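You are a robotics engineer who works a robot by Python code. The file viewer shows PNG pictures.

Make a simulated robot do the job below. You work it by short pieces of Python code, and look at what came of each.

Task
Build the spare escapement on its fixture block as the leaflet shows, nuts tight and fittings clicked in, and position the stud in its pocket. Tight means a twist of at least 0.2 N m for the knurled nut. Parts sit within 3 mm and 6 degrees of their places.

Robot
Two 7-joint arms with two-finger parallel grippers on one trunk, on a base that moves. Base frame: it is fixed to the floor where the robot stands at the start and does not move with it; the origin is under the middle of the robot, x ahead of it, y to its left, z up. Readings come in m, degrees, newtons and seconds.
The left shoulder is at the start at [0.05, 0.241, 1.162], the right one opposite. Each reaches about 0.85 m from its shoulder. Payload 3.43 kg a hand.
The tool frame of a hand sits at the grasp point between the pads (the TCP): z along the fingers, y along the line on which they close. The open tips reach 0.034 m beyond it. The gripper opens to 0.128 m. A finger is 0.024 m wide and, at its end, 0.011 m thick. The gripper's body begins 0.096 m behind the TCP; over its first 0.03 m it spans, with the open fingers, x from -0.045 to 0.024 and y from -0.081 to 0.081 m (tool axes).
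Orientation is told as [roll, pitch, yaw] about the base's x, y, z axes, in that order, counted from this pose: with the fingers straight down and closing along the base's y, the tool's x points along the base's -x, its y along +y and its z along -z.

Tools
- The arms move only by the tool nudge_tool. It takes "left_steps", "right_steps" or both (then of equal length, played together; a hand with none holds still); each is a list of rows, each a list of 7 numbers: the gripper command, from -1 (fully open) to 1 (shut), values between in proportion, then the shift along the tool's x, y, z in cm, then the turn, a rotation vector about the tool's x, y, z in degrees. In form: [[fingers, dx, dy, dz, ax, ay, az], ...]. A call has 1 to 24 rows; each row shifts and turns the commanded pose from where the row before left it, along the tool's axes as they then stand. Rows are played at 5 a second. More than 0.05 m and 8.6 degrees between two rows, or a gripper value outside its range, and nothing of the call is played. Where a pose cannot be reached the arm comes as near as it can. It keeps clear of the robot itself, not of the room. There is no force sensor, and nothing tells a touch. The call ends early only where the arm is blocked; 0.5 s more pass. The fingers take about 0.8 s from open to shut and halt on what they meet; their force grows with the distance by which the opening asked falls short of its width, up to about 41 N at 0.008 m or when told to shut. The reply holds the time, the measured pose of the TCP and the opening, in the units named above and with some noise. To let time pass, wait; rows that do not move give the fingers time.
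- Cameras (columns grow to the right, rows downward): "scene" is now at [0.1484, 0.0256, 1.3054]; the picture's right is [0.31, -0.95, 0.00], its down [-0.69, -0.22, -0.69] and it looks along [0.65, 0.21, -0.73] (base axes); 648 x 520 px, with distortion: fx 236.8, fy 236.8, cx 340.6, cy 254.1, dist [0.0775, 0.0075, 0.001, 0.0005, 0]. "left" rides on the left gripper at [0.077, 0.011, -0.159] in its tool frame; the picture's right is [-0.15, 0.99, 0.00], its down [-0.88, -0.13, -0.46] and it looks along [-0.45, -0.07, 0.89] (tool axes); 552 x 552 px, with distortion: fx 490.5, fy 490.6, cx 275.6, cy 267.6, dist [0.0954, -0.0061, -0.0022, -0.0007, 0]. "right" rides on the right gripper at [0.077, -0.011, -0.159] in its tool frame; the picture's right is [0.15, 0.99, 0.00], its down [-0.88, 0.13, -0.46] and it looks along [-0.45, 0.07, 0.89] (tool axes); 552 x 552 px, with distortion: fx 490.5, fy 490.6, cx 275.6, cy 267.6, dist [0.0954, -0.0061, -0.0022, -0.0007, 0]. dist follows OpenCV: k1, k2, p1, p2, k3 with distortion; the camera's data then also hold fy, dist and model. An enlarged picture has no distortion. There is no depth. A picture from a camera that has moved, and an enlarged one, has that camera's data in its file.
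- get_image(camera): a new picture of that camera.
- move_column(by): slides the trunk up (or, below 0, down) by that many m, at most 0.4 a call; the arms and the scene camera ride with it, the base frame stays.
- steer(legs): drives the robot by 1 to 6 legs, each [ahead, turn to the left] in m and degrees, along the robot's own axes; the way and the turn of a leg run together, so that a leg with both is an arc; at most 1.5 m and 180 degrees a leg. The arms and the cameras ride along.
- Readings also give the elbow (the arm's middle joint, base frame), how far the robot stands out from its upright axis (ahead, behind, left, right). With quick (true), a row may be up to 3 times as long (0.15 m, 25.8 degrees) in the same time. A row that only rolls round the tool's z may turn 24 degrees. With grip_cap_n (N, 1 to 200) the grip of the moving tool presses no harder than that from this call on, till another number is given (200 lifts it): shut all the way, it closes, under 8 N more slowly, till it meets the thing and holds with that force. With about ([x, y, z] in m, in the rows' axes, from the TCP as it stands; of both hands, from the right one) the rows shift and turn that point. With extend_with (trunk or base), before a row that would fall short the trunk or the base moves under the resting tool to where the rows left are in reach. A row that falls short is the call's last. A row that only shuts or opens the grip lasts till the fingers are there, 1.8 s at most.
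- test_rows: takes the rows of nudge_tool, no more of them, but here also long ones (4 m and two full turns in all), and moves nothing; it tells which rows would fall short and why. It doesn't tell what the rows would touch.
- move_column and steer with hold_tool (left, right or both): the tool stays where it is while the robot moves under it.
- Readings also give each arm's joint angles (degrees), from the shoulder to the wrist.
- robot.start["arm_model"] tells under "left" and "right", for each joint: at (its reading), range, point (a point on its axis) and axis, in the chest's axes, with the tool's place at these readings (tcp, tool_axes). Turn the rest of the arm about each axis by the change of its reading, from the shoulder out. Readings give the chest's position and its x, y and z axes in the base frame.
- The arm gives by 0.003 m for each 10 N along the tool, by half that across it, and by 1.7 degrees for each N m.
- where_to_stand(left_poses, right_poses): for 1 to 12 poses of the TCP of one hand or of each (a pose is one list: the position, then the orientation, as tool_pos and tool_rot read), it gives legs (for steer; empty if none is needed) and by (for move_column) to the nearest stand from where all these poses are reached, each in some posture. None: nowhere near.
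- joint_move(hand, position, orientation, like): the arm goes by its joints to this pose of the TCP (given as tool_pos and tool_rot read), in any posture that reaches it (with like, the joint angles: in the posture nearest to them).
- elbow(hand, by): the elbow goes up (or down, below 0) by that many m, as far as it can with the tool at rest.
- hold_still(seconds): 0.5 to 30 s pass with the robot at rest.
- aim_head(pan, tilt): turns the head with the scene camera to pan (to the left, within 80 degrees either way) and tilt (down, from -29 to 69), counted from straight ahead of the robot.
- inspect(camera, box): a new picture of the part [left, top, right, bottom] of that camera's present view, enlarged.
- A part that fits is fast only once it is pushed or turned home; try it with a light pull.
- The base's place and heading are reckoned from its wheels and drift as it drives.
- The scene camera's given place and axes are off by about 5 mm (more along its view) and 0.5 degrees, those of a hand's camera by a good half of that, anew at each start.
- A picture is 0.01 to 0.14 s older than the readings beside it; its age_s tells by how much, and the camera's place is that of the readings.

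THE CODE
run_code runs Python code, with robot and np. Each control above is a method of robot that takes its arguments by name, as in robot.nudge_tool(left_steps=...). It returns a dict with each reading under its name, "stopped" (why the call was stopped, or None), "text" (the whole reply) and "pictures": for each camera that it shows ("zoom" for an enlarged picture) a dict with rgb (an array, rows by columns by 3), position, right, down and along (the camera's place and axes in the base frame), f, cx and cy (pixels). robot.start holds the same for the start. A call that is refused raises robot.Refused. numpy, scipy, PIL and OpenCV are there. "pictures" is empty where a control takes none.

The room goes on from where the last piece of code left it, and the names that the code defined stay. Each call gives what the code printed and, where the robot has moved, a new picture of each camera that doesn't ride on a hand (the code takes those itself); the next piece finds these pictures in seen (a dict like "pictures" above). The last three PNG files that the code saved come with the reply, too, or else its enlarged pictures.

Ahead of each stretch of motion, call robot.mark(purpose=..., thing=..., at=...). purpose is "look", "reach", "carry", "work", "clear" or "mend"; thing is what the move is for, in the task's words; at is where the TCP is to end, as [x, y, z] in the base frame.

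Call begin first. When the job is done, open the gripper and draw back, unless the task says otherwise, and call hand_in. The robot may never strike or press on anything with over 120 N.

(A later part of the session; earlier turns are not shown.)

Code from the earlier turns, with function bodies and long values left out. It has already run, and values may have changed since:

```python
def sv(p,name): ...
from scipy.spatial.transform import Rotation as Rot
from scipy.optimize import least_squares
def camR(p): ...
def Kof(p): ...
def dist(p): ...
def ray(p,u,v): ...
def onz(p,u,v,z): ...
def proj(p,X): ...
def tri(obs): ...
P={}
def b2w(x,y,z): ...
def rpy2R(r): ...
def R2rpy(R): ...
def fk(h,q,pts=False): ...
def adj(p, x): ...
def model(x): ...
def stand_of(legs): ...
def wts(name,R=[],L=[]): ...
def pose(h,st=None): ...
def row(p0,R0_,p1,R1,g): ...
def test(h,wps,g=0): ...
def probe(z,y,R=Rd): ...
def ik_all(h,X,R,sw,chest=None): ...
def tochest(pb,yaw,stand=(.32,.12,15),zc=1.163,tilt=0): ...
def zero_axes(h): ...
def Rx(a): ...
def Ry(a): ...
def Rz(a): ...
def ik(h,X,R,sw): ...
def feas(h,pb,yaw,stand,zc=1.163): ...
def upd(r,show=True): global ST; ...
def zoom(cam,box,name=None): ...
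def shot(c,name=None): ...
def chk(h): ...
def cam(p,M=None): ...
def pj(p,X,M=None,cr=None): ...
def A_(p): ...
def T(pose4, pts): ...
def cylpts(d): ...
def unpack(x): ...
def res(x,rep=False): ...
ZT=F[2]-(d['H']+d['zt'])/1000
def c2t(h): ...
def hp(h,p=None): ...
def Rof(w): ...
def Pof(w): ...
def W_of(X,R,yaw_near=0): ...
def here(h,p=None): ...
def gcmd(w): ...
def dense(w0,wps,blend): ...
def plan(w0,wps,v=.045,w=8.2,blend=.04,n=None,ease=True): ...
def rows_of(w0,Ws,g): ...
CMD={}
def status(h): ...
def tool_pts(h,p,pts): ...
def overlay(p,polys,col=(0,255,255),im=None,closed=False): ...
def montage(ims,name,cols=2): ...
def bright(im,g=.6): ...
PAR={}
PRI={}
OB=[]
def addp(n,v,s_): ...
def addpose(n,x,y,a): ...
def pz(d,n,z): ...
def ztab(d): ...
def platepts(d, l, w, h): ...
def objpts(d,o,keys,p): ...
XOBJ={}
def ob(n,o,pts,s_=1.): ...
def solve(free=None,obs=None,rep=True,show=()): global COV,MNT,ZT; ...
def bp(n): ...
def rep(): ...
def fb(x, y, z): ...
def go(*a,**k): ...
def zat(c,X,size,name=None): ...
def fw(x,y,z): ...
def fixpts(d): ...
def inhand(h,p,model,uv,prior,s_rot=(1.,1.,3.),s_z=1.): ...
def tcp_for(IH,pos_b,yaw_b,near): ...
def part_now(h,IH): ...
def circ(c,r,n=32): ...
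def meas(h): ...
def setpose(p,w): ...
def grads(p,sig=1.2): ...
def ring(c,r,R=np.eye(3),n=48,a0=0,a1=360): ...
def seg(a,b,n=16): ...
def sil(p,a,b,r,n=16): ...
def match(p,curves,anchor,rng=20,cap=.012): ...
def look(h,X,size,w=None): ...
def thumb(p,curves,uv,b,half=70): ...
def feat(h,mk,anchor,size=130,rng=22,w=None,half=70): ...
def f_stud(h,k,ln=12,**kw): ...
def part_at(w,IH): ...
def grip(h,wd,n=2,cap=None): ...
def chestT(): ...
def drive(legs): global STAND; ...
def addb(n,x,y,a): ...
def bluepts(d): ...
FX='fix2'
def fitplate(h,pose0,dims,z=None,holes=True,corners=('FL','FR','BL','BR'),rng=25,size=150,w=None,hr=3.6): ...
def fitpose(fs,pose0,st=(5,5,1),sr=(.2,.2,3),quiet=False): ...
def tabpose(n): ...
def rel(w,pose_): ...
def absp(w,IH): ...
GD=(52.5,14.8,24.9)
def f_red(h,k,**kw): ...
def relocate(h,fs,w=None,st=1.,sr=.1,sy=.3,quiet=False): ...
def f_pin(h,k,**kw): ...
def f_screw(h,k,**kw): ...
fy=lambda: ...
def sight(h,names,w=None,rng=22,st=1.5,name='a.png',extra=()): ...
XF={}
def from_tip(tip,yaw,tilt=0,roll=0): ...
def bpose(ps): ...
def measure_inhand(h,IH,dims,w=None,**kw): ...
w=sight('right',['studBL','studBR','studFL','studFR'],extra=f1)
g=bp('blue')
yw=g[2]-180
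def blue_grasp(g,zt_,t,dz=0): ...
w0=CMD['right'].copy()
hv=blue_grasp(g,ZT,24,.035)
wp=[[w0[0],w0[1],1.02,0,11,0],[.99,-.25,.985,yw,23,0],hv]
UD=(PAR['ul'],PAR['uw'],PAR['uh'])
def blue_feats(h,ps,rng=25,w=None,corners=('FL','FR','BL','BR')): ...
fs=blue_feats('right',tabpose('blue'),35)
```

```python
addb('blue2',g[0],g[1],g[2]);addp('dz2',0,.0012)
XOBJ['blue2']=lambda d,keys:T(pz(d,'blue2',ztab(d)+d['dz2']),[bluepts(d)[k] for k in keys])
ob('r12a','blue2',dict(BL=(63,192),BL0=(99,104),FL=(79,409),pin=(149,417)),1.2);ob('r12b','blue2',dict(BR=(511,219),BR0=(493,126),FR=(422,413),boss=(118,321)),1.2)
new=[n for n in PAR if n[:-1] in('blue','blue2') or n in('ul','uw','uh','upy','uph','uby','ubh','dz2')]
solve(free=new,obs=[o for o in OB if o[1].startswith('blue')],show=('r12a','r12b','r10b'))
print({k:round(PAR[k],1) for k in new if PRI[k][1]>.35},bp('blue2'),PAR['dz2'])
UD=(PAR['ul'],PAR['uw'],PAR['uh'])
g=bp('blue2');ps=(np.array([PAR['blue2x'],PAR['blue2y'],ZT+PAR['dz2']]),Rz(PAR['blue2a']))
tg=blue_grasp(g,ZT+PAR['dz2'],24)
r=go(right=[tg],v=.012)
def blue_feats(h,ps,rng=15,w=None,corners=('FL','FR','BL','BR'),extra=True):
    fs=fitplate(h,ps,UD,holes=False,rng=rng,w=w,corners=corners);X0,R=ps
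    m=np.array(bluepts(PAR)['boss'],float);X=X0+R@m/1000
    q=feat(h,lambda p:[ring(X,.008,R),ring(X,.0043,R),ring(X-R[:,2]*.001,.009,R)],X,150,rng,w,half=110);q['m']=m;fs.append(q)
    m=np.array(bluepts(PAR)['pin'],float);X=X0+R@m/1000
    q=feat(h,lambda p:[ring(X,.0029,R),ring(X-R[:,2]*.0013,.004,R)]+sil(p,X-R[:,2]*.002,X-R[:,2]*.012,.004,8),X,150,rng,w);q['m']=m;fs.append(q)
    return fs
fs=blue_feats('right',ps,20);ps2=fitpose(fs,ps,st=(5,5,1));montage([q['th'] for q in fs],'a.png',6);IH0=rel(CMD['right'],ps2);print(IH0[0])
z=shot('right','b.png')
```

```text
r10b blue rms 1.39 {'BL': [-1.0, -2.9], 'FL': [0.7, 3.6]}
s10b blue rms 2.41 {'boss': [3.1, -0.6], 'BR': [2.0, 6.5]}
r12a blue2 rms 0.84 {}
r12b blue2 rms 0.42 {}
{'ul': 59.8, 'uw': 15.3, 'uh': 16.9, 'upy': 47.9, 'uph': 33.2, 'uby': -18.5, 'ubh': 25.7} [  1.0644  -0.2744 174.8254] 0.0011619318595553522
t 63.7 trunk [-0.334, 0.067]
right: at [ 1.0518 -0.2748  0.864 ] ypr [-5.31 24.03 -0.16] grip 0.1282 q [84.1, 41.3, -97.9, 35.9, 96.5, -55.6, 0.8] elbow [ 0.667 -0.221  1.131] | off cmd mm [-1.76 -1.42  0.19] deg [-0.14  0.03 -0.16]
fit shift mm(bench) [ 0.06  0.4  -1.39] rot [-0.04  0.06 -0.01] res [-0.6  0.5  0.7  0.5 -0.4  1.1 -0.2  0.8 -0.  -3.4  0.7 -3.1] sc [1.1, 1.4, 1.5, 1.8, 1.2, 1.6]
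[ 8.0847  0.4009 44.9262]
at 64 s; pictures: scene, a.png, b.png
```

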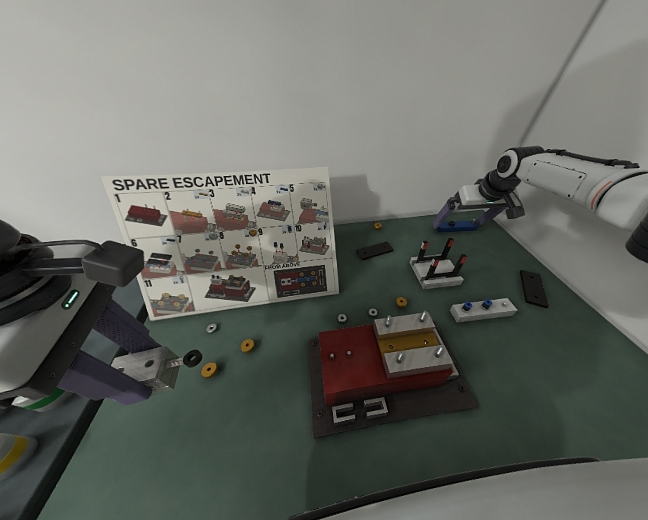

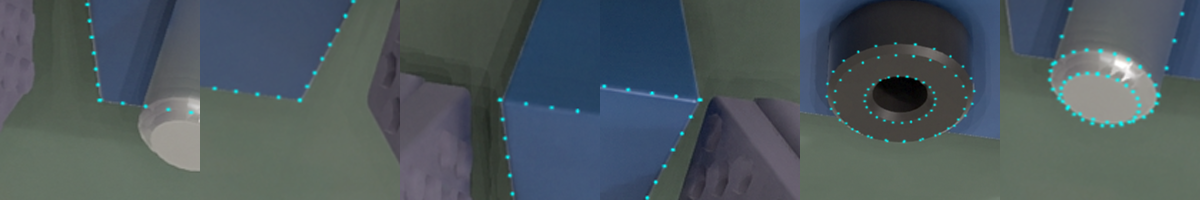

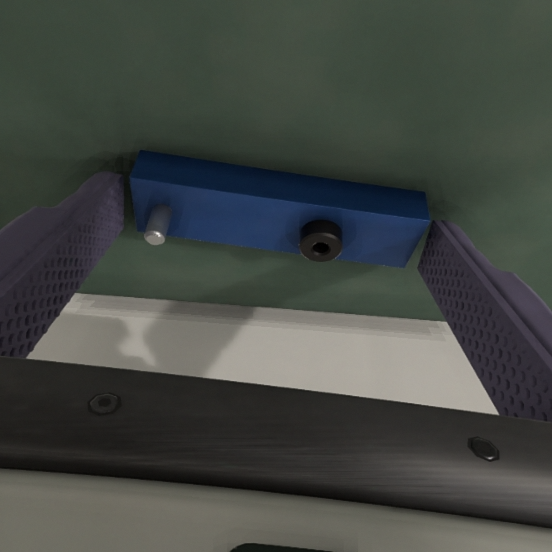

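```python
w=CMD['right'].copy();w[2]-=.002
r=go(right=[w],gr=gcmd(.128),quiet=True) if False else None
r=go(right=[w],gr=1,tail=3)
IHa=rel(CMD['right'],ps2)
def blue_inhand(IH,rng=14,w=None,corners=('FR','BL','BR')):
    w=CMD['right'] if w is None else w
    fs=blue_feats('right',absp(w,IH),rng,w,corners);p_=fitpose(fs,absp(w,IH),sr=(.4,.4,3),st=(5,5,1));J=rel(w,p_)
    print('in hand',np.round(J[0],2),np.round(Rot.from_matrix(J[1]@IH[1].T).as_rotvec(degrees=True),2));return J,fs
IH,f1=blue_inhand(IHa,20);montage([q['th'] for q in f1],'a.png',6)
w0=CMD['right'].copy()
tg=tcp_for(IH,fb(0.2,18.7,62),fy(),180);print(tg)
wp=[[w0[0]-.02,w0[1],.96,w0[3],24,0],[.88,-.14,1.03,60,24,0],[.76,.03,1.03,150,24,0],np.r_[tg[:2],1.02,tg[3:]],tg,tcp_for(IH,fb(0.2,18.7,7),fy(),180)]
go(right=wp,dry=True,v=.04)
```

```text
t 64.9 trunk [-0.334, 0.067]
right: at [ 1.0529 -0.2737  0.8636] ypr [-5.2  24.12 -0.25] grip 0.1193 q [84.0, 41.1, -97.8, 35.7, 96.4, -55.5, 0.9] elbow [ 0.666 -0.218  1.13 ] | off cmd mm [-0.68 -0.3   1.79] deg [-0.02  0.12 -0.25]
fit shift mm(bench) [ 0.26 -0.2  -1.05] rot [-0.06 -0.17  0.1 ] res [-0.5  0.2 -1.4  3.5  1.5  0.9 -0.3 -3.   0.9 -1.4] sc [1.1, 1.3, 1.5, 1.1, 1.6]
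in hand [ 7.44  0.23 44.18] [ 0.   -0.18 -0.12]
[  0.6923   0.0618   0.9935 180.038   23.8844   0.1034]
28 rows every row is in reach
at 65 s; pictures: scene, a.png
```

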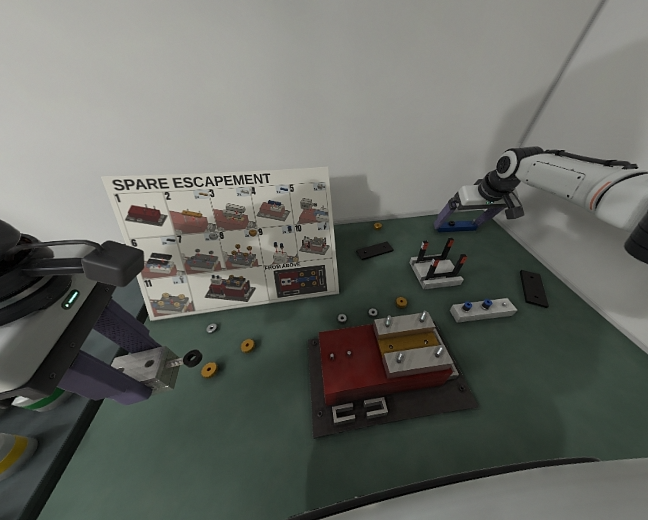

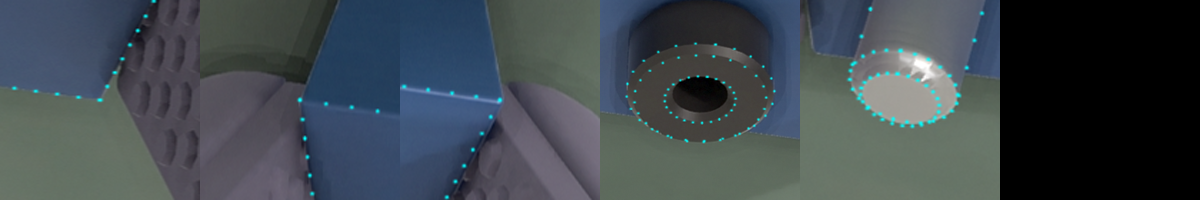

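```python
tg=tcp_for(IH,fb(0.2,17.2,34),fy(),180)
wp=[[w0[0]-.02,w0[1],.96,w0[3],24,0],[.88,-.14,1.03,70,24,0],[.74,.04,1.035,168,24,0],np.r_[tg[:2],1.015,tg[3:]],tg]
robot.mark(purpose='carry',thing='blue slide',at=list(Pof(tg)))
r=go(right=wp,v=.04,blend=.04,w=8.4)
IH2,f1=blue_inhand(IH,20)
z=shot('right','b.png');montage([q['th'] for q in f1],'a.png',6)
```

```text
t 71.1 trunk [-0.334, 0.067]
right: at [0.6924 0.0612 0.9674] ypr [179.51  23.99   0.24] grip 0.1193 q [92.5, 40.2, -89.7, 109.7, 115.2, -98.8, -107.0] elbow [ 0.669 -0.215  1.177] | off cmd mm [0.12 0.96 1.93] deg [-0.53  0.1   0.14]
fit shift mm(bench) [-0.26 -0.04 -0.21] rot [0.04 0.15 0.05] res [-0.4  0.3 -1.6  0.9  1.2  0.7 -0.8 -2.7  2.6 -0.6] sc [1.7, 1.2, 1.2, 1.3, 1.5]
in hand [ 7.29  0.27 44.47] [ 0.02 -0.15 -0.06]
at 71 s; pictures: scene, b.png, a.png
```

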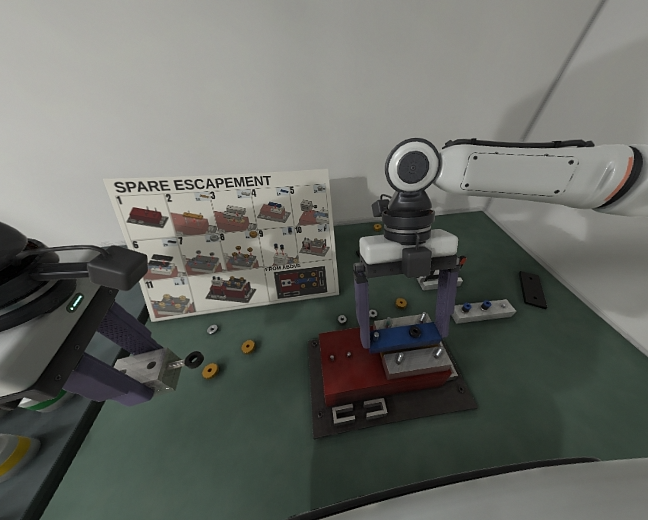

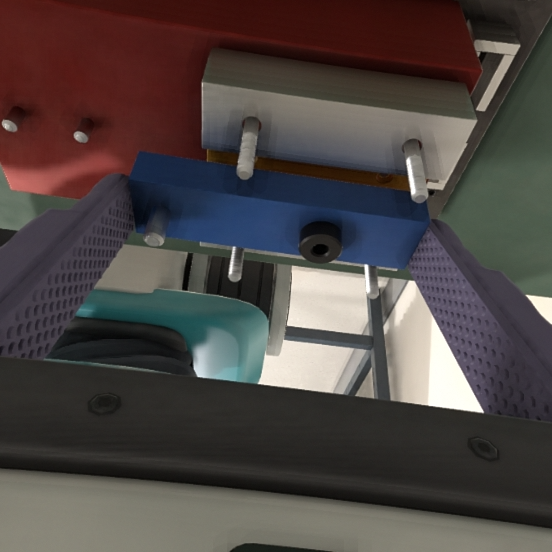

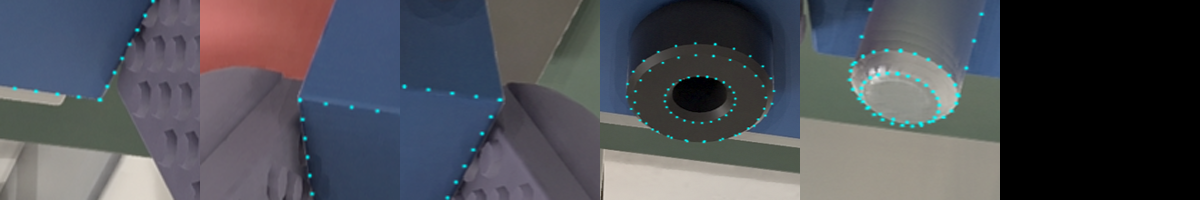

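```python
w=sight('right',['studBL','studBR','studFL','studFR','pin2','pin1'],rng=40,st=3);print(part_at(w,IH2),part_at(w,IH))
# scene check: slide and guides in one picture
def fixpose(x,y,z): return fw(x,y,z),Rz(PAR[FX+'a'])
sf=[f_stud('scene',k,size=100,rng=16,half=40) for k in ('FL','FR','BL')]
print([q['b'] for q in sf])
sb=blue_feats('scene',absp(w,IH2),16,None,('FL','FR','BL'))
print([q['b']*150/100 for q in sb], sf[0]['p']['f'],sb[0]['p']['f'])
montage([q['th'] for q in sf+sb],'b.png',4)
z=zat('scene',fw(0,18,30),110,'c.png')
```

```text
relocate [ 0.37 -0.03  0.57 -0.55 -0.03  0.58] res px [-0.   1.8 -0.4 -0.6 -0.3  1.5  0.5 -0.1  0.2 -1.2  0.2 -0.4]
(array([ 0.33, 16.79, 34.36]), array([-0.27,  0.12, -0.49])) (array([ 0.59, 16.83, 34.57]), array([-0.31, -0.03, -0.53]))
[array([ 1.5 , -2.25]), array([-6.  , 13.25]), array([ 1. , -2.5])]
[array([ 4.125, -1.875]), array([ 1.125, -1.875]), array([15.75, -3.75]), array([ 1.5  , -1.875]), array([ 0.375, -4.125])] 1566.7 1037.0
at 71 s; pictures: a.png, b.png, c.png
```

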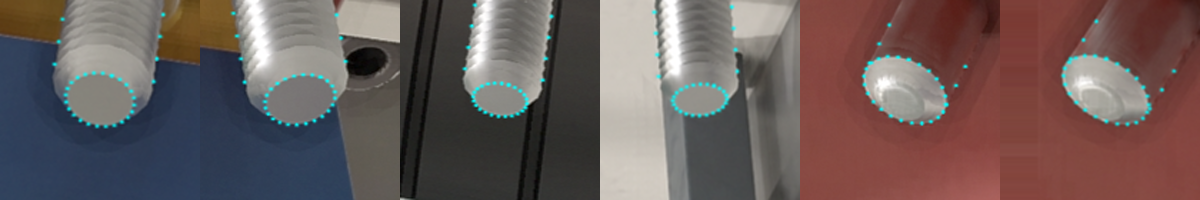

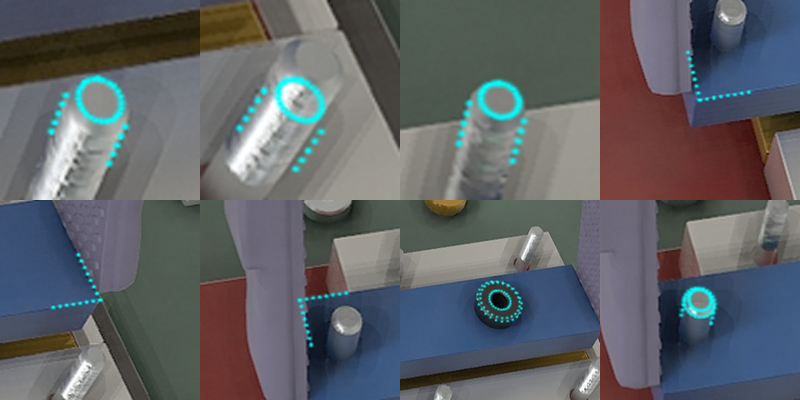

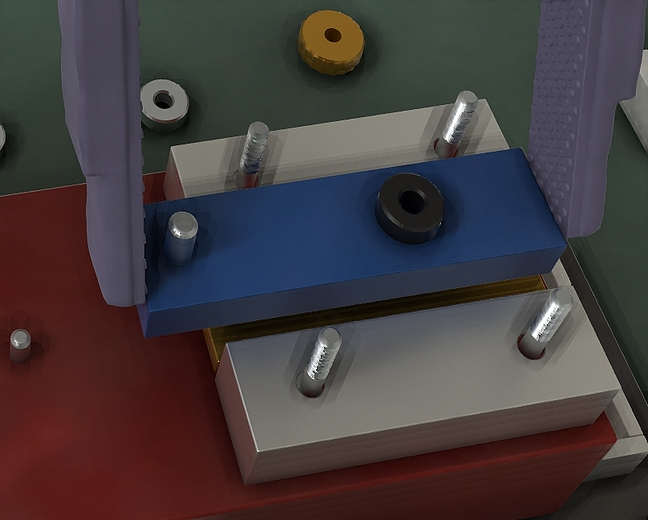

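```python
CMD['right']=w;IH=(0.5*(IH[0]+IH2[0]),IH[1])
a=tcp_for(IH,fb(0.2,18.7,28),fy(),180);b=tcp_for(IH,fb(0.2,18.7,20.5),fy(),180)
r=go(right=[a,b],v=.003,blend=.001)
IH2,f1=blue_inhand(IH,20)
w=sight('right',['studBL','studBR','studFL','studFR','pin2','pin1'],extra=f1);print(part_at(w,IH2))
z=zat('scene',fw(0,18,30),110,'c.png')
```

```text
t 73.0 trunk [-0.334, 0.067]
right: at [0.6911 0.0638 0.9534] ypr [180.2   23.94  -0.17] grip 0.1193 q [90.8, 40.0, -90.3, 109.9, 113.3, -97.4, -107.7] elbow [ 0.668 -0.215  1.167] | off cmd mm [-1.27  2.04  1.34] deg [ 0.17  0.06 -0.28]
fit shift mm(bench) [-0.13 -0.   -0.09] rot [0.03 0.18 0.06] res [-0.4  0.2 -1.4  1.1  1.2  0.8 -0.7 -2.7  1.8 -0.7] sc [1.8, 1.2, 1.0, 1.4, 1.4]
in hand [ 7.28  0.25 44.46] [-0.   -0.18 -0.07]
relocate [-0.4   0.94 -0.55  0.12 -0.05  0.07] res px [-0.4  2.3 -0.2 -0.4 -0.2  2.2  0.6 -0.5 -0.2 -1.1  0.7 -0.3]
(array([-0.3 , 19.56, 19.85]), array([ 0.21,  0.13, -0.04]))
at 73 s; pictures: scene, a.png, c.png
```

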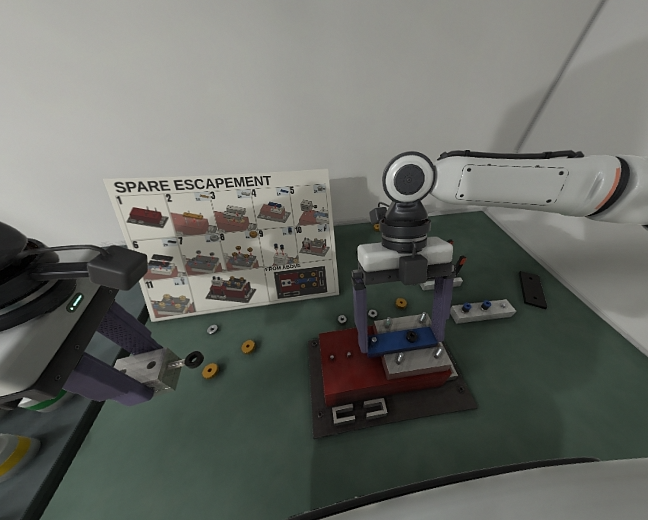

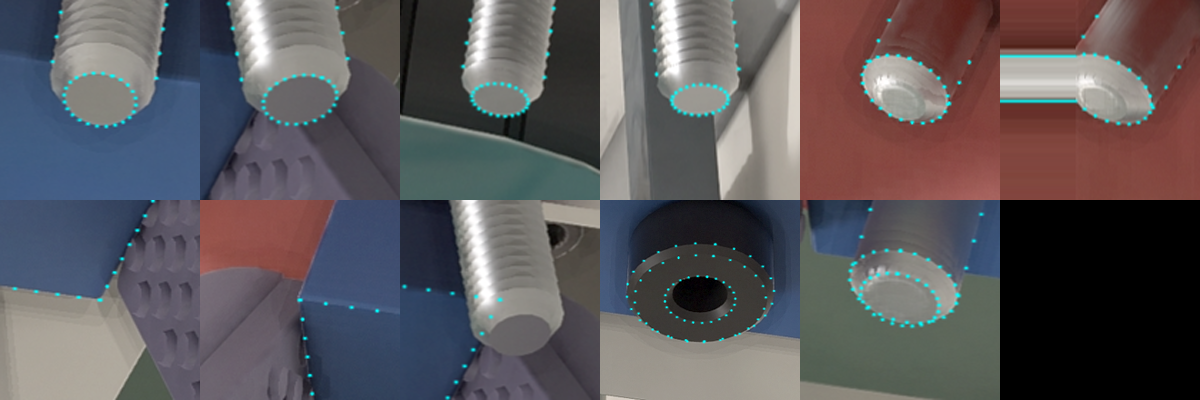

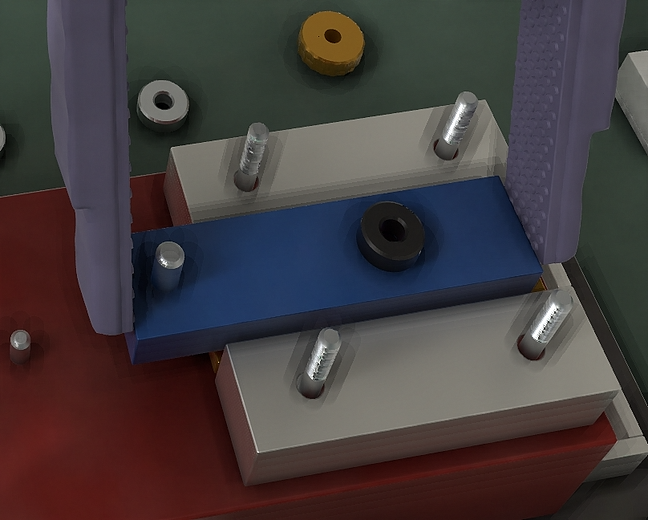

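```python
CMD['right']=w
b=tcp_for(IH,fb(0.1,18.6,6.4),fy(),180)
r=go(right=[b],v=.004)
IH2,f1=blue_inhand(IH,20,corners=('FR','BL'))
w=sight('right',['studBL','studBR','studFL','studFR','pin2'],extra=f1);print(part_at(w,IH2))
z=zat('scene',fw(0,18,30),110,'c.png')
```

```text
t 74.1 trunk [-0.334, 0.067]
right: at [0.6912 0.0632 0.9409] ypr [180.27  24.    -0.17] grip 0.1193 q [89.5, 39.9, -90.8, 109.6, 112.0, -96.7, -108.3] elbow [ 0.673 -0.217  1.16 ] | off cmd mm [-1.09  1.51  2.98] deg [ 0.23  0.12 -0.27]
fit shift mm(bench) [ 0.5  -0.06  0.34] rot [-0.02 -0.24 -0.28] res [-0.3  1.7 -1.8  2.3  0.5 -1.6  1.2 -2.2] sc [2.1, 1.2, 1.3, 1.5]
in hand [ 7.69  0.31 43.81] [0.09 0.24 0.27]
relocate [-0.04  0.95  2.55  0.16  0.02  0.05] res px [-0.1  0.9 -0.4 -1.8 -0.6  2.2  0.5  0.3  0.6 -2.3]
(array([ 0.55, 19.42,  9.3 ]), array([-0.1 , -0.22, -0.07]))
at 74 s; pictures: scene, a.png, c.png
```

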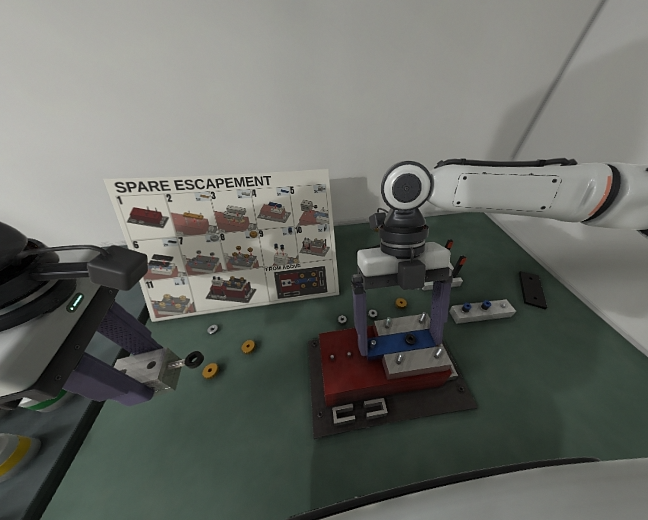

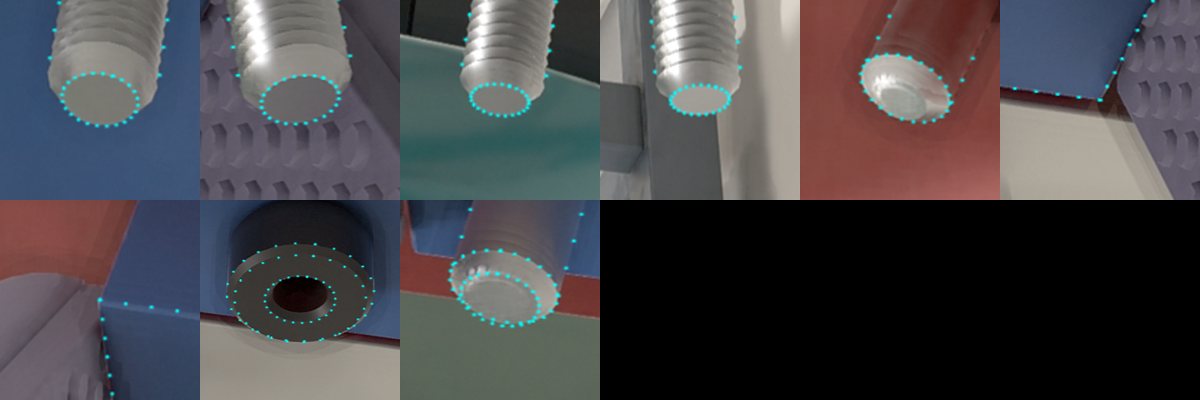

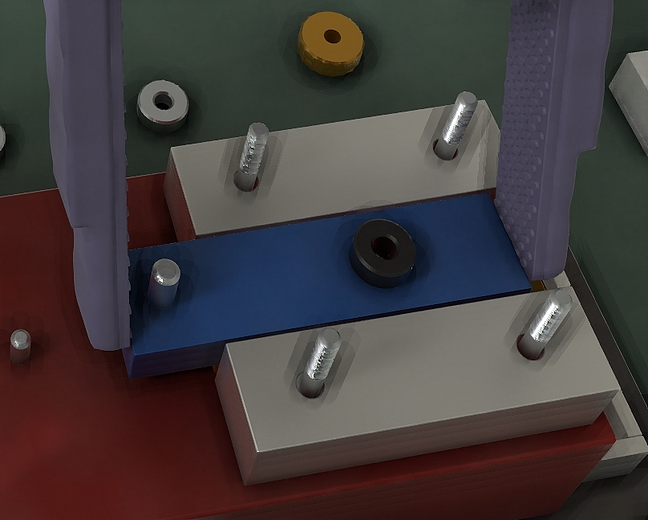

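```python
def scene_fix(names=('FL','FR','BL','BR'),show=None):
    """shift of the scene camera (world) that fits the stud tops"""
    fs=[f_stud('scene',k,size=100,rng=7,half=40) for k in names]
    def mv(p,x): q=dict(p);q['position']=np.array(p['position'])+x/1000;return q
    r=least_squares(lambda x:np.r_[np.concatenate([pj(mv(q['p'],x),q['X'])[0]-q['uv'] for q in fs])/.8,x/1.5],np.zeros(3),loss='soft_l1')
    print('scene shift',np.round(r.x,2),np.round(r.fun[:-3]*.8,1));return (lambda p:mv(p,r.x)),fs
def tofix(X):
    F_=pz(PAR,FX,PAR['fz']);return np.round(1000*Rz(F_[3]).T@(X-F_[:3]),2)
def tri2(obs): 
    X,e=tri([(A_(p),*uv) for p,uv in obs]);return tofix(X),[float(v) for v in e]
mv,sf=scene_fix()
ps=absp(w,IH2)
a=blue_feats('scene',ps,8,None,('FL','FR'));b=blue_feats('right',ps,14,w,('FL','FR'))
for n,qa,qb in zip(('FL','FR','boss','pin'),a,b): print(n,qa['m'],tri2([(mv(qa['p']),qa['uv']),(qb['p'],qb['uv'])]))
for X_ in (31.2,-31):
    a=fitplate('scene',fixpose(X_,0,0),GD,holes=False,rng=7,size=110,corners=('FL','BL'));b=fitplate('right',fixpose(X_,0,0),GD,holes=False,rng=16,w=w,corners=('FL','BL'))
    for qa,qb in zip(a,b): print(X_,qa['m'],tri2([(mv(qa['p']),qa['uv']),(qb['p'],qb['uv'])]))
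z=setpose(zoom('right',[110,90,270,250]),w);z2=zat('scene',fw(-15,55,15),50)
montage([bright(z['rgb']),bright(z2['rgb'])],'a.png')
```

```text
scene shift [-0.98  0.31  0.44] [-1.3  0.6  0.3 -2.5  0.   0.5  0.5 -0.1]
FL [-15.2948  59.7573  16.9115] (array([-15.7 ,  78.97,  25.2 ]), [0.3, 0.3])
FR [-15.2948 -59.7573  16.9115] (array([-16.34, -40.8 ,  24.73]), [0.1, 0.1])
boss [  0.     -18.5034  25.6597] (array([-0.07,  0.95, 34.74]), [0.1, 0.1])
pin [ 0.     47.8574 33.1688] (array([-0.08, 67.55, 42.18]), [0.0, 0.0])
31.2 [-14.8  52.5  24.9] (array([16.06, 52.49, 25.73]), [0.1, 0.1])
31.2 [14.8 52.5 24.9] (array([45.93, 52.58, 25.52]), [0.1, 0.1])
-31 [-14.8  52.5  24.9] (array([-46.64,  53.1 ,  25.48]), [0.0, 0.0])
-31 [14.8 52.5 24.9] (array([-16.82,  53.08,  25.63]), [0.1, 0.1])
at 74 s; pictures: a.png
```

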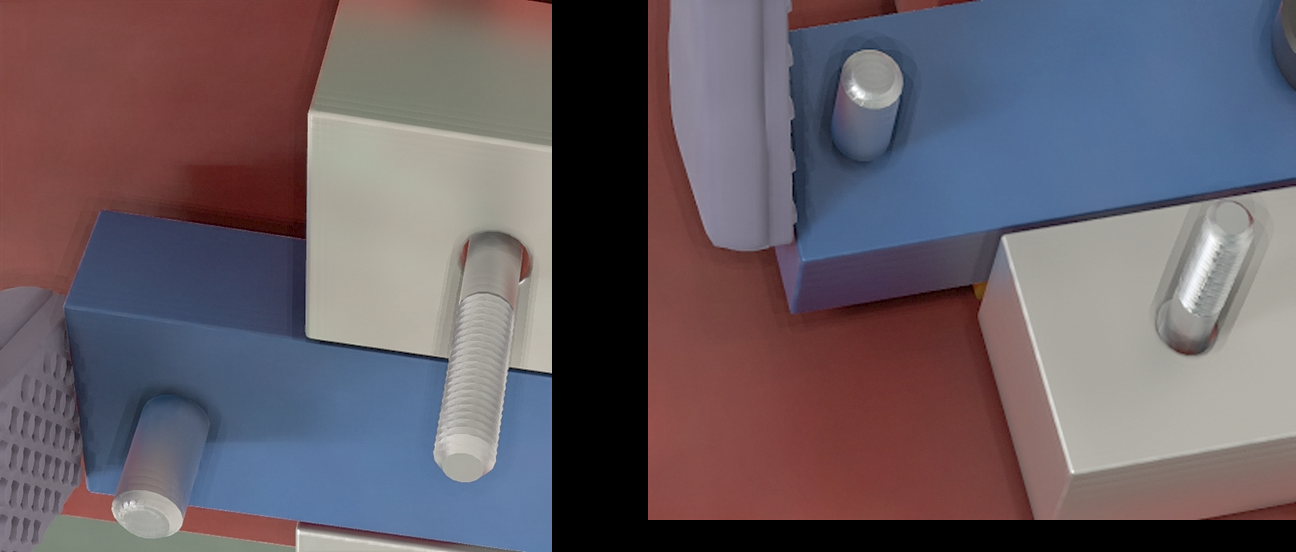

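```python
w0=CMD['right'].copy();w0[1]-=.0008;w0[2]+=.0012
r=go(right=[w0],quiet=True)
robot.mark(purpose='clear',thing='blue slide',at=list(Pof([w0[0]+.02,w0[1],1.0])))
grip('right',.128,1)
CD=(PAR['cl'],PAR['cw'],PAR['ch'])
def cyl_feats(h,ps,rng=20,w=None,corners=('FL','FR','BL','BR'),size=150):
    fs=fitplate(h,ps,CD,holes=False,rng=rng,w=w,corners=corners,size=size);X0,R=ps
    for k,rs in (('port1',(.005,)),('port2',(.005,)),('eye',(.005,.0095))):
        m=np.array(cylpts(PAR)[k],float);X=X0+R@m/1000
        q=feat(h,lambda p:[ring(X,r_,R) for r_ in rs],X,size,rng,w,half=130);q['m']=m;fs.append(q)
    return fs
wl=CMD['left'];IL0=rel(np.array([.6299,.3511,.8716,122.13,.17,.01]),tabpose('cylB'))
fs=cyl_feats('left',absp(wl,IL0),25);p_=fitpose(fs,absp(wl,IL0),sr=(.3,.3,3),st=(5,5,1));IL=rel(wl,p_);print(IL[0],IL0[0]);montage([q['th'] for q in fs],'a.png',7)
tl=tcp_for(IL,fb(0,123.6,25),fy(),90);print(tl)
k1=np.array([.8106,-.3393]);hv=from_tip([*k1,ZT+.045],59.1,-9)
wr=[[w0[0]+.025,w0[1],1.03,180,20,0],[.78,-.24,1.02,85,-5,0],hv]
wl_=[[.67,.40,1.01,93,0,0],np.r_[tl[:2],1.0,tl[3:]],tl]
go(right=wr+[from_tip([*k1,ZT+.003],59.1,-9)],left=wl_+[tcp_for(IL,fb(0,123.6,0),fy(),90)],dry=True,v=.04)
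```

```text
right opening 0.1279 t 75.4
fit shift mm(bench) [ 0.43  1.12 -1.18] rot [-0.05 -0.04  0.1 ] res [ 0.7 -0.1 -3.1  0.8  0.2  0.4 -0.4  1.2 -0.5  0.1  0.2 -5.4  1.7 -0.8] sc [2.5, 1.9, 2.2, 1.8, 1.6, 1.0, 1.1]
[-0.5467 -0.7972 53.0598] [ 0.5389 -0.2845 51.8892]
[ 0.6799  0.1656  0.9661 90.1547  0.2273  0.0472]
20 rows every row is in reach
at 75 s; pictures: scene, a.png
```

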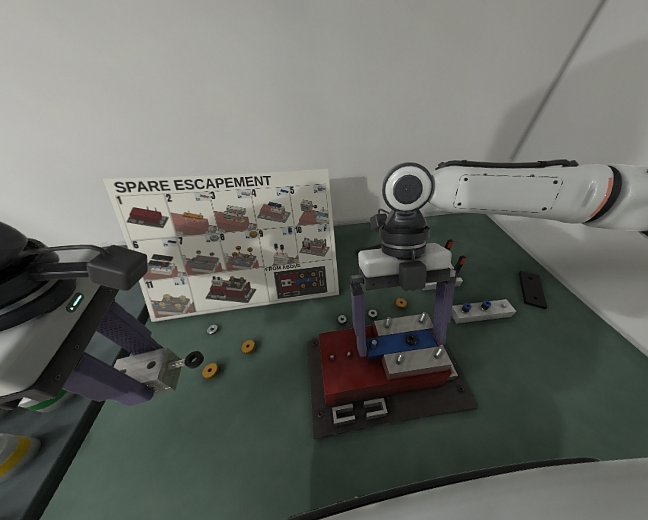

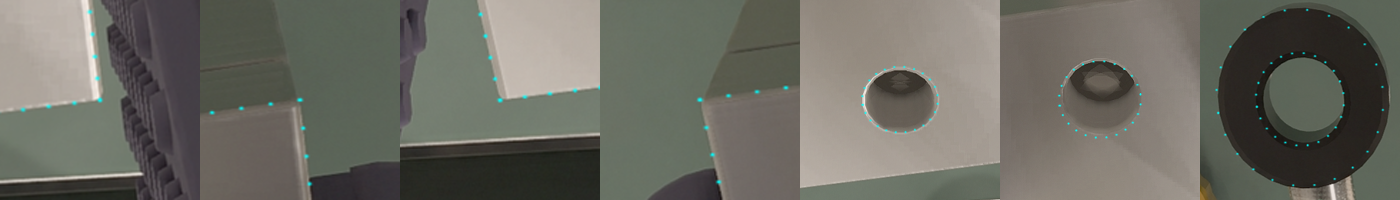

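```python
robot.mark(purpose='carry',thing='cylinder (left hand); right hand reaches for the first black cover',at=list(Pof(tl)))
r=go(right=wr,left=wl_,v=.04,blend=.04)
z=shot('left','a.png');z=shot('right','b.png');z=zat('scene',fw(0,70,30),130,'c.png')
```

```text
t 79.7 trunk [-0.334, 0.067]
left: at [0.6804 0.1642 0.9658] ypr [90.31  0.35 -0.24] grip 0.0398 q [105.4, 5.1, -96.5, 107.1, -76.8, 81.0, 9.2] elbow [0.708 0.459 1.244] | off cmd mm [ 0.52 -1.37 -0.28] deg [ 0.16  0.13 -0.29]
right: at [ 0.8124 -0.3356  0.8947] ypr [59.12 -8.63  0.5 ] grip 0.1279 q [90.4, 72.3, -97.2, 78.7, 84.9, -89.2, -51.4] elbow [ 0.533 -0.321  1.165] | off cmd mm [-0.89 -0.84 -3.54] deg [0.02 0.37 0.5 ]
at 80 s; pictures: scene, a.png, b.png, c.png
```

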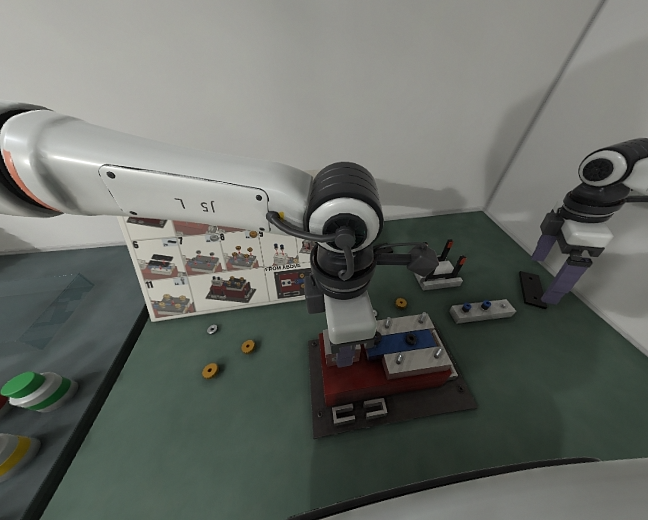

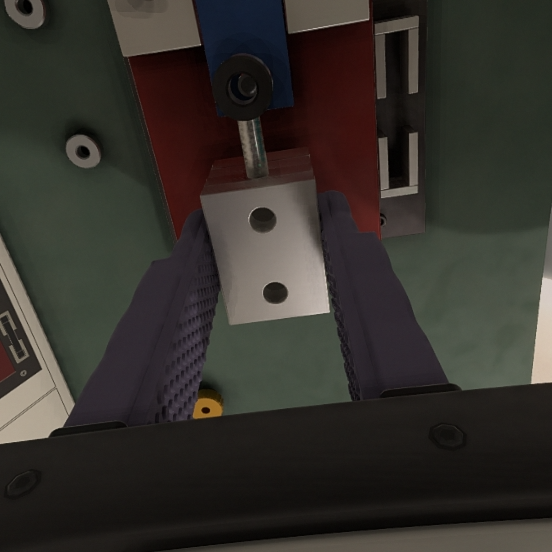

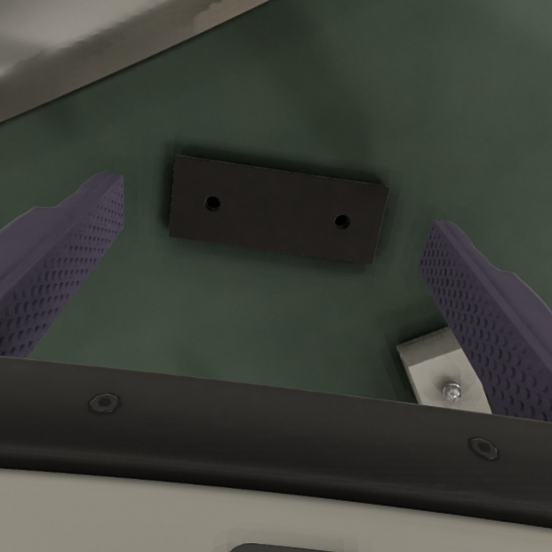

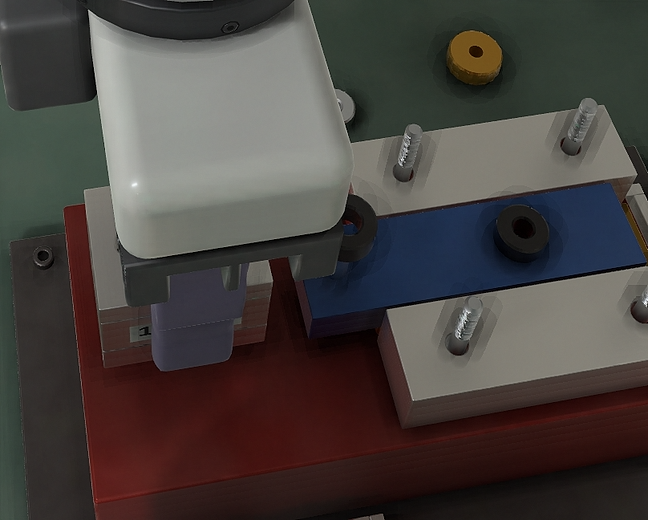

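```python
def f_corner(h,c,da,db,**kw):
    c=np.array(c,float);return feat(h,lambda p:[seg(fw(*c),fw(*(c+da))),seg(fw(*c),fw(*(c+db)))],fw(*c),**kw)
XF['gBi']=lambda h,**kw:f_corner(h,(16.2,52.5,25.4),[12,0,0],[0,-12,0],**kw)
XF['gBo']=lambda h,**kw:f_corner(h,(46.1,52.6,25.4),[-12,0,0],[0,-12,0],**kw)
XF['gFi']=lambda h,**kw:f_corner(h,(-16.6,53.1,25.4),[-12,0,0],[0,-12,0],**kw)
XF['gFo']=lambda h,**kw:f_corner(h,(-46.4,53.1,25.4),[12,0,0],[0,-12,0],**kw)
wl=sight('left',['gBo','gFo','gBi','gFi'],rng=40,st=3);print(part_at(wl,IL))
z=look('left',fw(0,66.7,50),95,wl);ps=absp(wl,IL)
eye=ps[0]+ps[1]@np.array(cylpts(PAR)['eye'])/1000
im=overlay(z,[ring(fw(0,66.7,42.2),.0029),ring(fw(0,66.7,41),.004)],im=bright(z['rgb'],.5));im=overlay(z,[ring(eye,.0046)],(255,255,0),im)
z2=look('left',fw(0,100,10),330,wl)
im2=overlay(z2,[seg(fw(x,40,0),fw(x,157,0)) for x in(-51.4,51.4)],im=bright(z2['rgb'],.6))
montage([bright(z['rgb'],.5),im,im2],'b.png',3);print(tofix(eye))
```

```text
relocate [ 0.61 -1.77 -0.21  0.45 -0.   -0.02] res px [-0.7  0.2 -0.7  0.2  0.8  0.4  5.8 -2.5]
(array([  0.61, 121.84,  24.79]), array([ 0.45, -0.02, -0.  ]))
[ 1.05 64.95 60.51]
at 80 s; pictures: a.png, b.png
```

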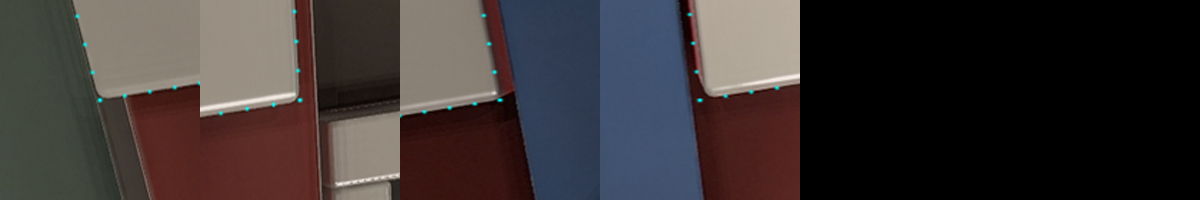

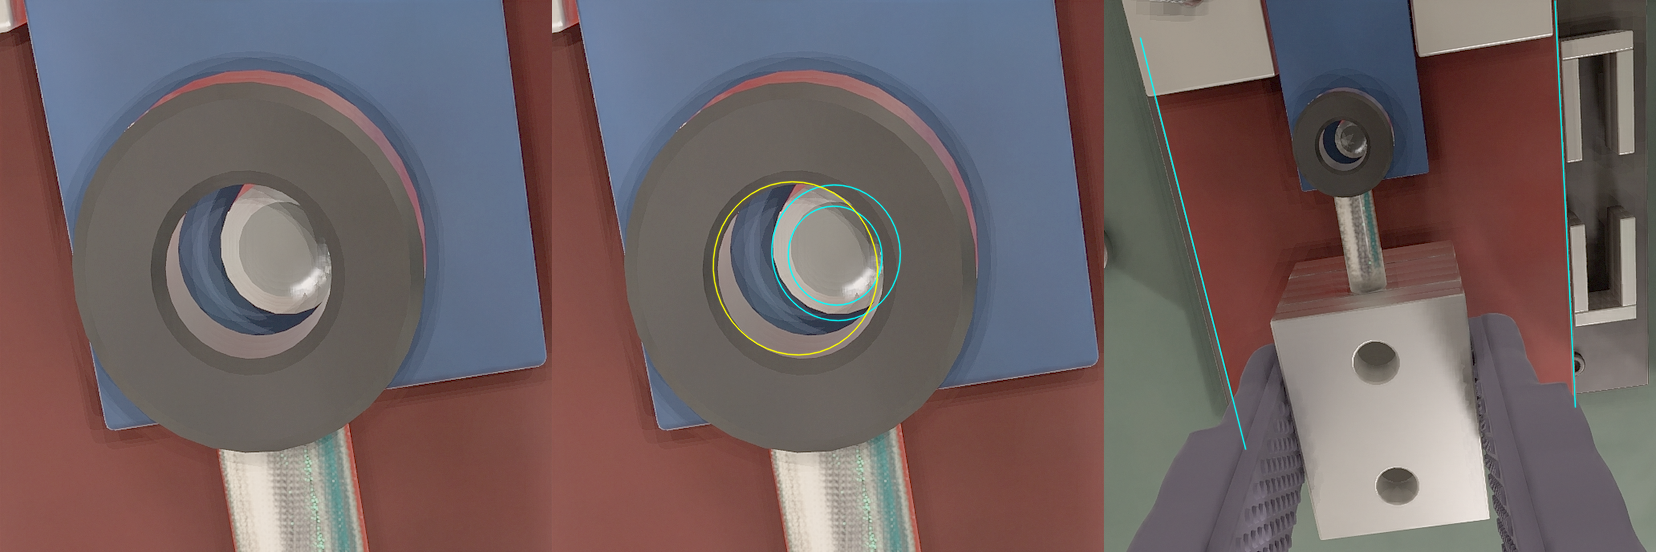

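```python
CMD['left']=wl
m=meas('right');CMD['right']=CMD['right']+.7*(m-CMD['right'])
addb('black1',.8106,-.3393,59.1);KD=(52.5,20,6)
fs=fitplate('right',tabpose('black1'),KD,rng=45,hr=3.6,size=170);ps=fitpose(fs,tabpose('black1'),st=(8,8,2));montage([q['th'] for q in fs],'a.png',6)
print(bpose(ps),ZT)
sf=fitplate('scene',ps,KD,rng=12,size=70,corners=('FL','BL','BR'));montage([q['th'] for q in sf],'b.png',6)
z=zat('scene',ps[0],60,'c.png')
```

```text
fit shift mm(bench) [-1.66  2.57  1.58] rot [ 0.03 -0.    0.12] res [ 1.5  3.6  0.4  0.4 -0.2 -0.6  0.2  1.3 -0.9 -1.5 -0.7 -1.8] sc [1.4, 1.6, 1.1, 1.4, 1.6, 1.6]
[ 0.8089 -0.3367  0.8213 59.2225] 0.8197094240049835
at 80 s; pictures: a.png, b.png, c.png
```

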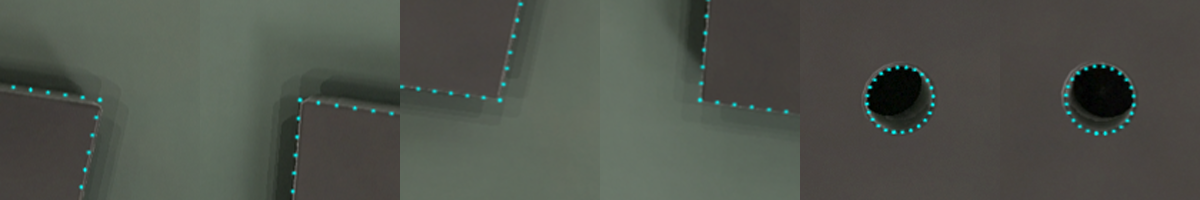

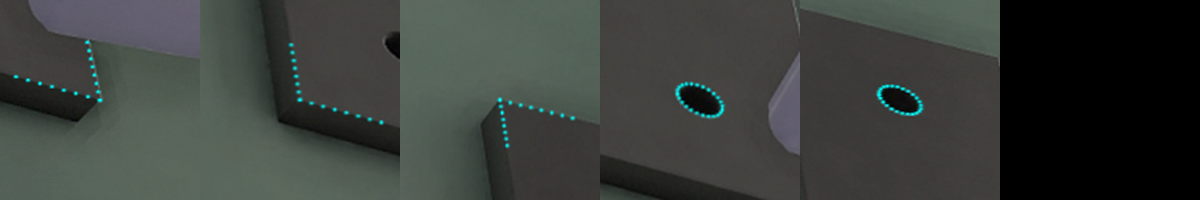

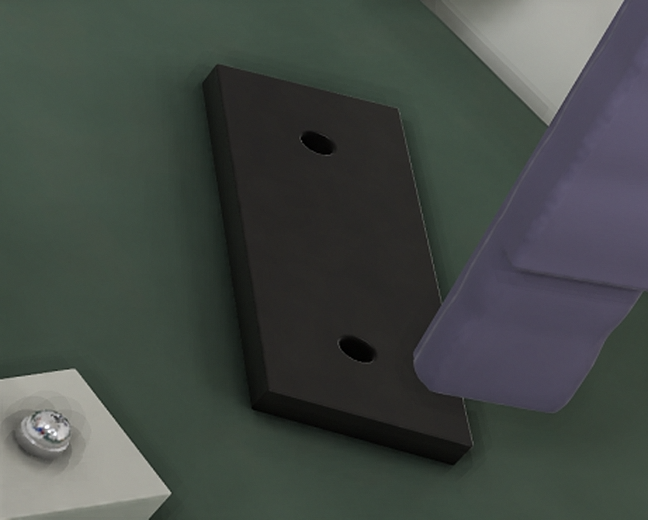

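```python
KD=(52.5,20,7.8);psk=(ps[0]-[0,0,.0018],ps[1]);g=bpose(psk)
tr=from_tip([g[0],g[1],g[2]+.003],g[3],-9)
a=tcp_for(IL,fb(0,123.6,20),fy(),90);b=tcp_for(IL,fb(0,123.6,6.5),fy(),90)
r=go(left=[a,b],right=[tr],v=.006,blend=.002,n=8)
fs=cyl_feats('left',absp(CMD['left'],IL),14);p_=fitpose(fs,absp(CMD['left'],IL),sr=(.3,.3,3),st=(5,5,1));IL2=rel(CMD['left'],p_)
XF['spin']=lambda h,**kw:feat(h,lambda p:[ring(fw(0,66.7,42.2),.0029),ring(fw(0,66.7,41),.004)],fw(0,66.7,42.2),**kw)
wl=sight('left',['gBi','gFi','spin','gBo','gFo'],rng=25,st=2);print(part_at(wl,IL2))
z=shot('left','b.png');z=zat('scene',fw(0,100,20),100,'c.png')
```

```text
t 81.6 trunk [-0.334, 0.067]
left: at [0.6793 0.1666 0.9481] ypr [89.88  0.31 -0.17] grip 0.0398 q [103.8, 5.2, -98.3, 107.9, -79.0, 79.5, 9.4] elbow [0.708 0.461 1.236] | off cmd mm [-0.58  0.99  0.45] deg [-0.27  0.08 -0.22]
right: at [ 0.8123 -0.3309  0.8545] ypr [59.05 -8.95 -0.08] grip 0.1279 q [85.6, 71.7, -98.1, 78.8, 83.9, -83.4, -49.7] elbow [ 0.538 -0.322  1.153] | off cmd mm [ 0.64  1.31 -1.52] deg [-0.18  0.05 -0.08]
fit shift mm(bench) [-0.06 -0.02  0.16] rot [ 0.03 -0.08 -0.28] res [ 1.1  0.9  0.1  1.5 -0.3 -0.   1.8  0.  -2.1 -1.6  0.6 -0.6 -3.1 -0.2] sc [2.7, 2.1, 2.2, 2.4, 1.8, 1.6, 1.0]
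relocate [-0.02 -0.    0.44  0.03 -0.02  0.02] res px [ 0.7 -0.1  5.  -1.4 -2.4  3.   0.   0.1 -0.3  0.1]
(array([ -0.1 , 123.56,   7.1 ]), array([-0.25, -0.05,  0.01]))
at 82 s; pictures: scene, a.png, b.png, c.png
```

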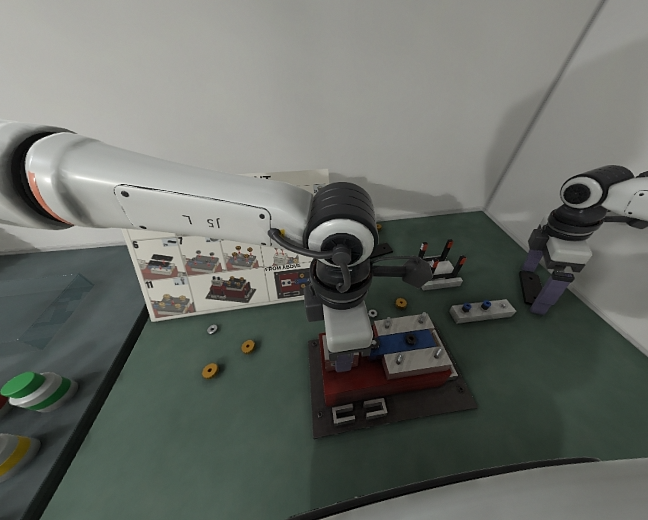

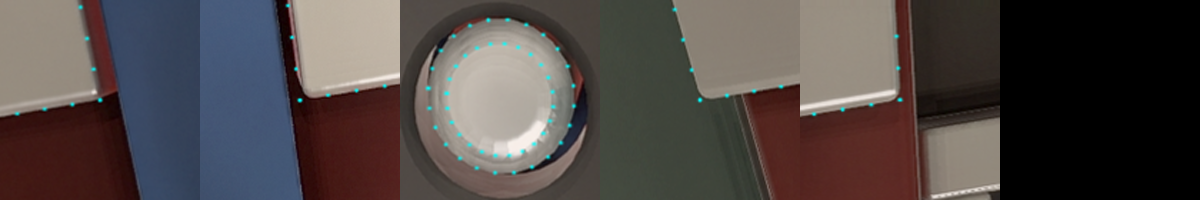

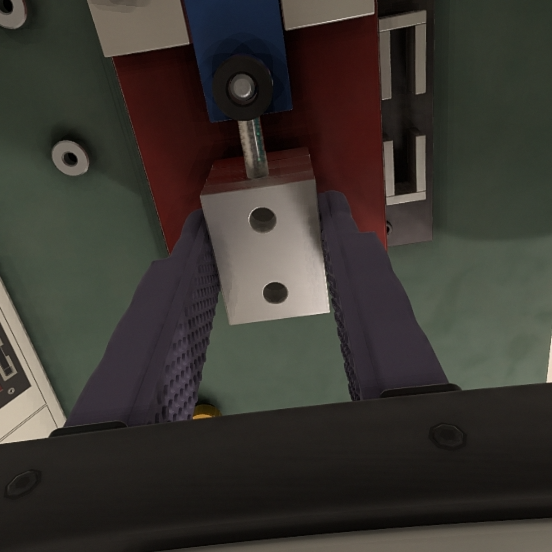

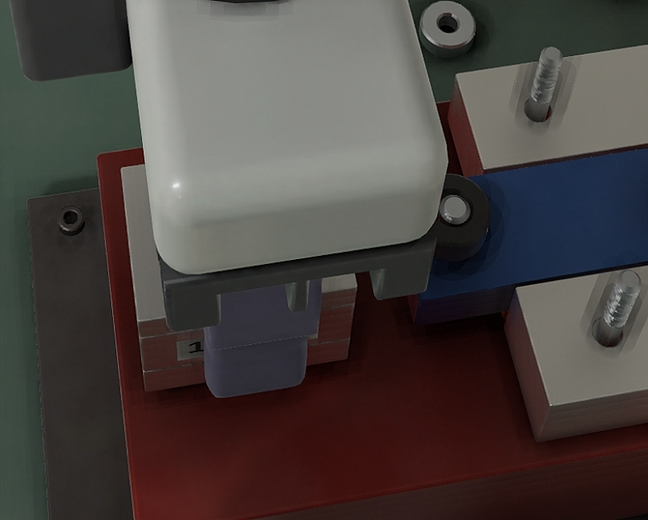

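```python
CMD['left']=wl;IL=IL2
fs=fitplate('right',psk,KD,rng=25,hr=3.75);ps=fitpose(fs,psk,st=(4,4,2));IH0=rel(CMD['right'],ps);print('cover in hand',IH0[0])
b=tcp_for(IL,fb(0,123.6,-.8),fy(),90)
r=go(left=[b],right=[CMD['right']],gr=1,v=.003,n=4)
wl=sight('left',['gBi','gFi','spin','gBo','gFo'],rng=25,st=2);print(part_at(wl,IL))
IH,f1=measure_inhand('right',IH0,KD,hr=3.75,rng=16);montage([q['th'] for q in f1],'b.png',6)
z=zat('scene',fw(0,100,20),100,'c.png')
```

```text
fit shift mm(bench) [-0.2  -0.06 -0.24] rot [-0.03 -0.02 -0.14] res [ 0.4  0.3  0.4  6.7  0.1  0.6 -0.5  0.1 -0.2 -1.8 -0.2 -4. ] sc [1.6, 1.7, 1.3, 1.5, 1.7, 1.8]
cover in hand [-0.3557  0.1453 37.2257]
t 82.8 trunk [-0.334, 0.067]
left: at [0.6786 0.1663 0.9424] ypr [89.83  0.05 -0.04] grip 0.0398 q [103.2, 5.2, -98.8, 107.8, -79.6, 79.0, 9.3] elbow [0.709 0.464 1.233] | off cmd mm [-1.4   0.63  2.23] deg [-0.6  -0.15 -0.17]
right: at [ 0.8122 -0.3313  0.8547] ypr [59.02 -8.94 -0.1 ] grip 0.1042 q [85.6, 71.7, -98.1, 78.7, 83.9, -83.4, -49.7] elbow [ 0.538 -0.322  1.153] | off cmd mm [ 0.51  0.85 -1.42] deg [-0.21  0.06 -0.1 ]
relocate [-0.88 -0.15  6.66 -0.18  0.01  0.02] res px [ -5.7   0.8  -0.2   0.3 -12.3  -0.3   0.4  -0.5   4.9  -0.1]
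(array([ -0.9 , 123.45,   5.86]), array([-0.18,  0.02,  0.01]))
fit shift mm(bench) [ 0.1   0.67 -0.26] rot [-0.02  0.02  0.16] res [ 0.1  0.4  0.8  0.2  0.6  0.3 -1.2  1.8 -0.9 -1.   0.2 -2.5] sc [1.4, 1.4, 1.2, 1.4, 1.7, 1.7]
in hand [-1.01  0.4  37.38] [ 0.02  0.02 -0.16]
at 83 s; pictures: scene, a.png, b.png, c.png
```

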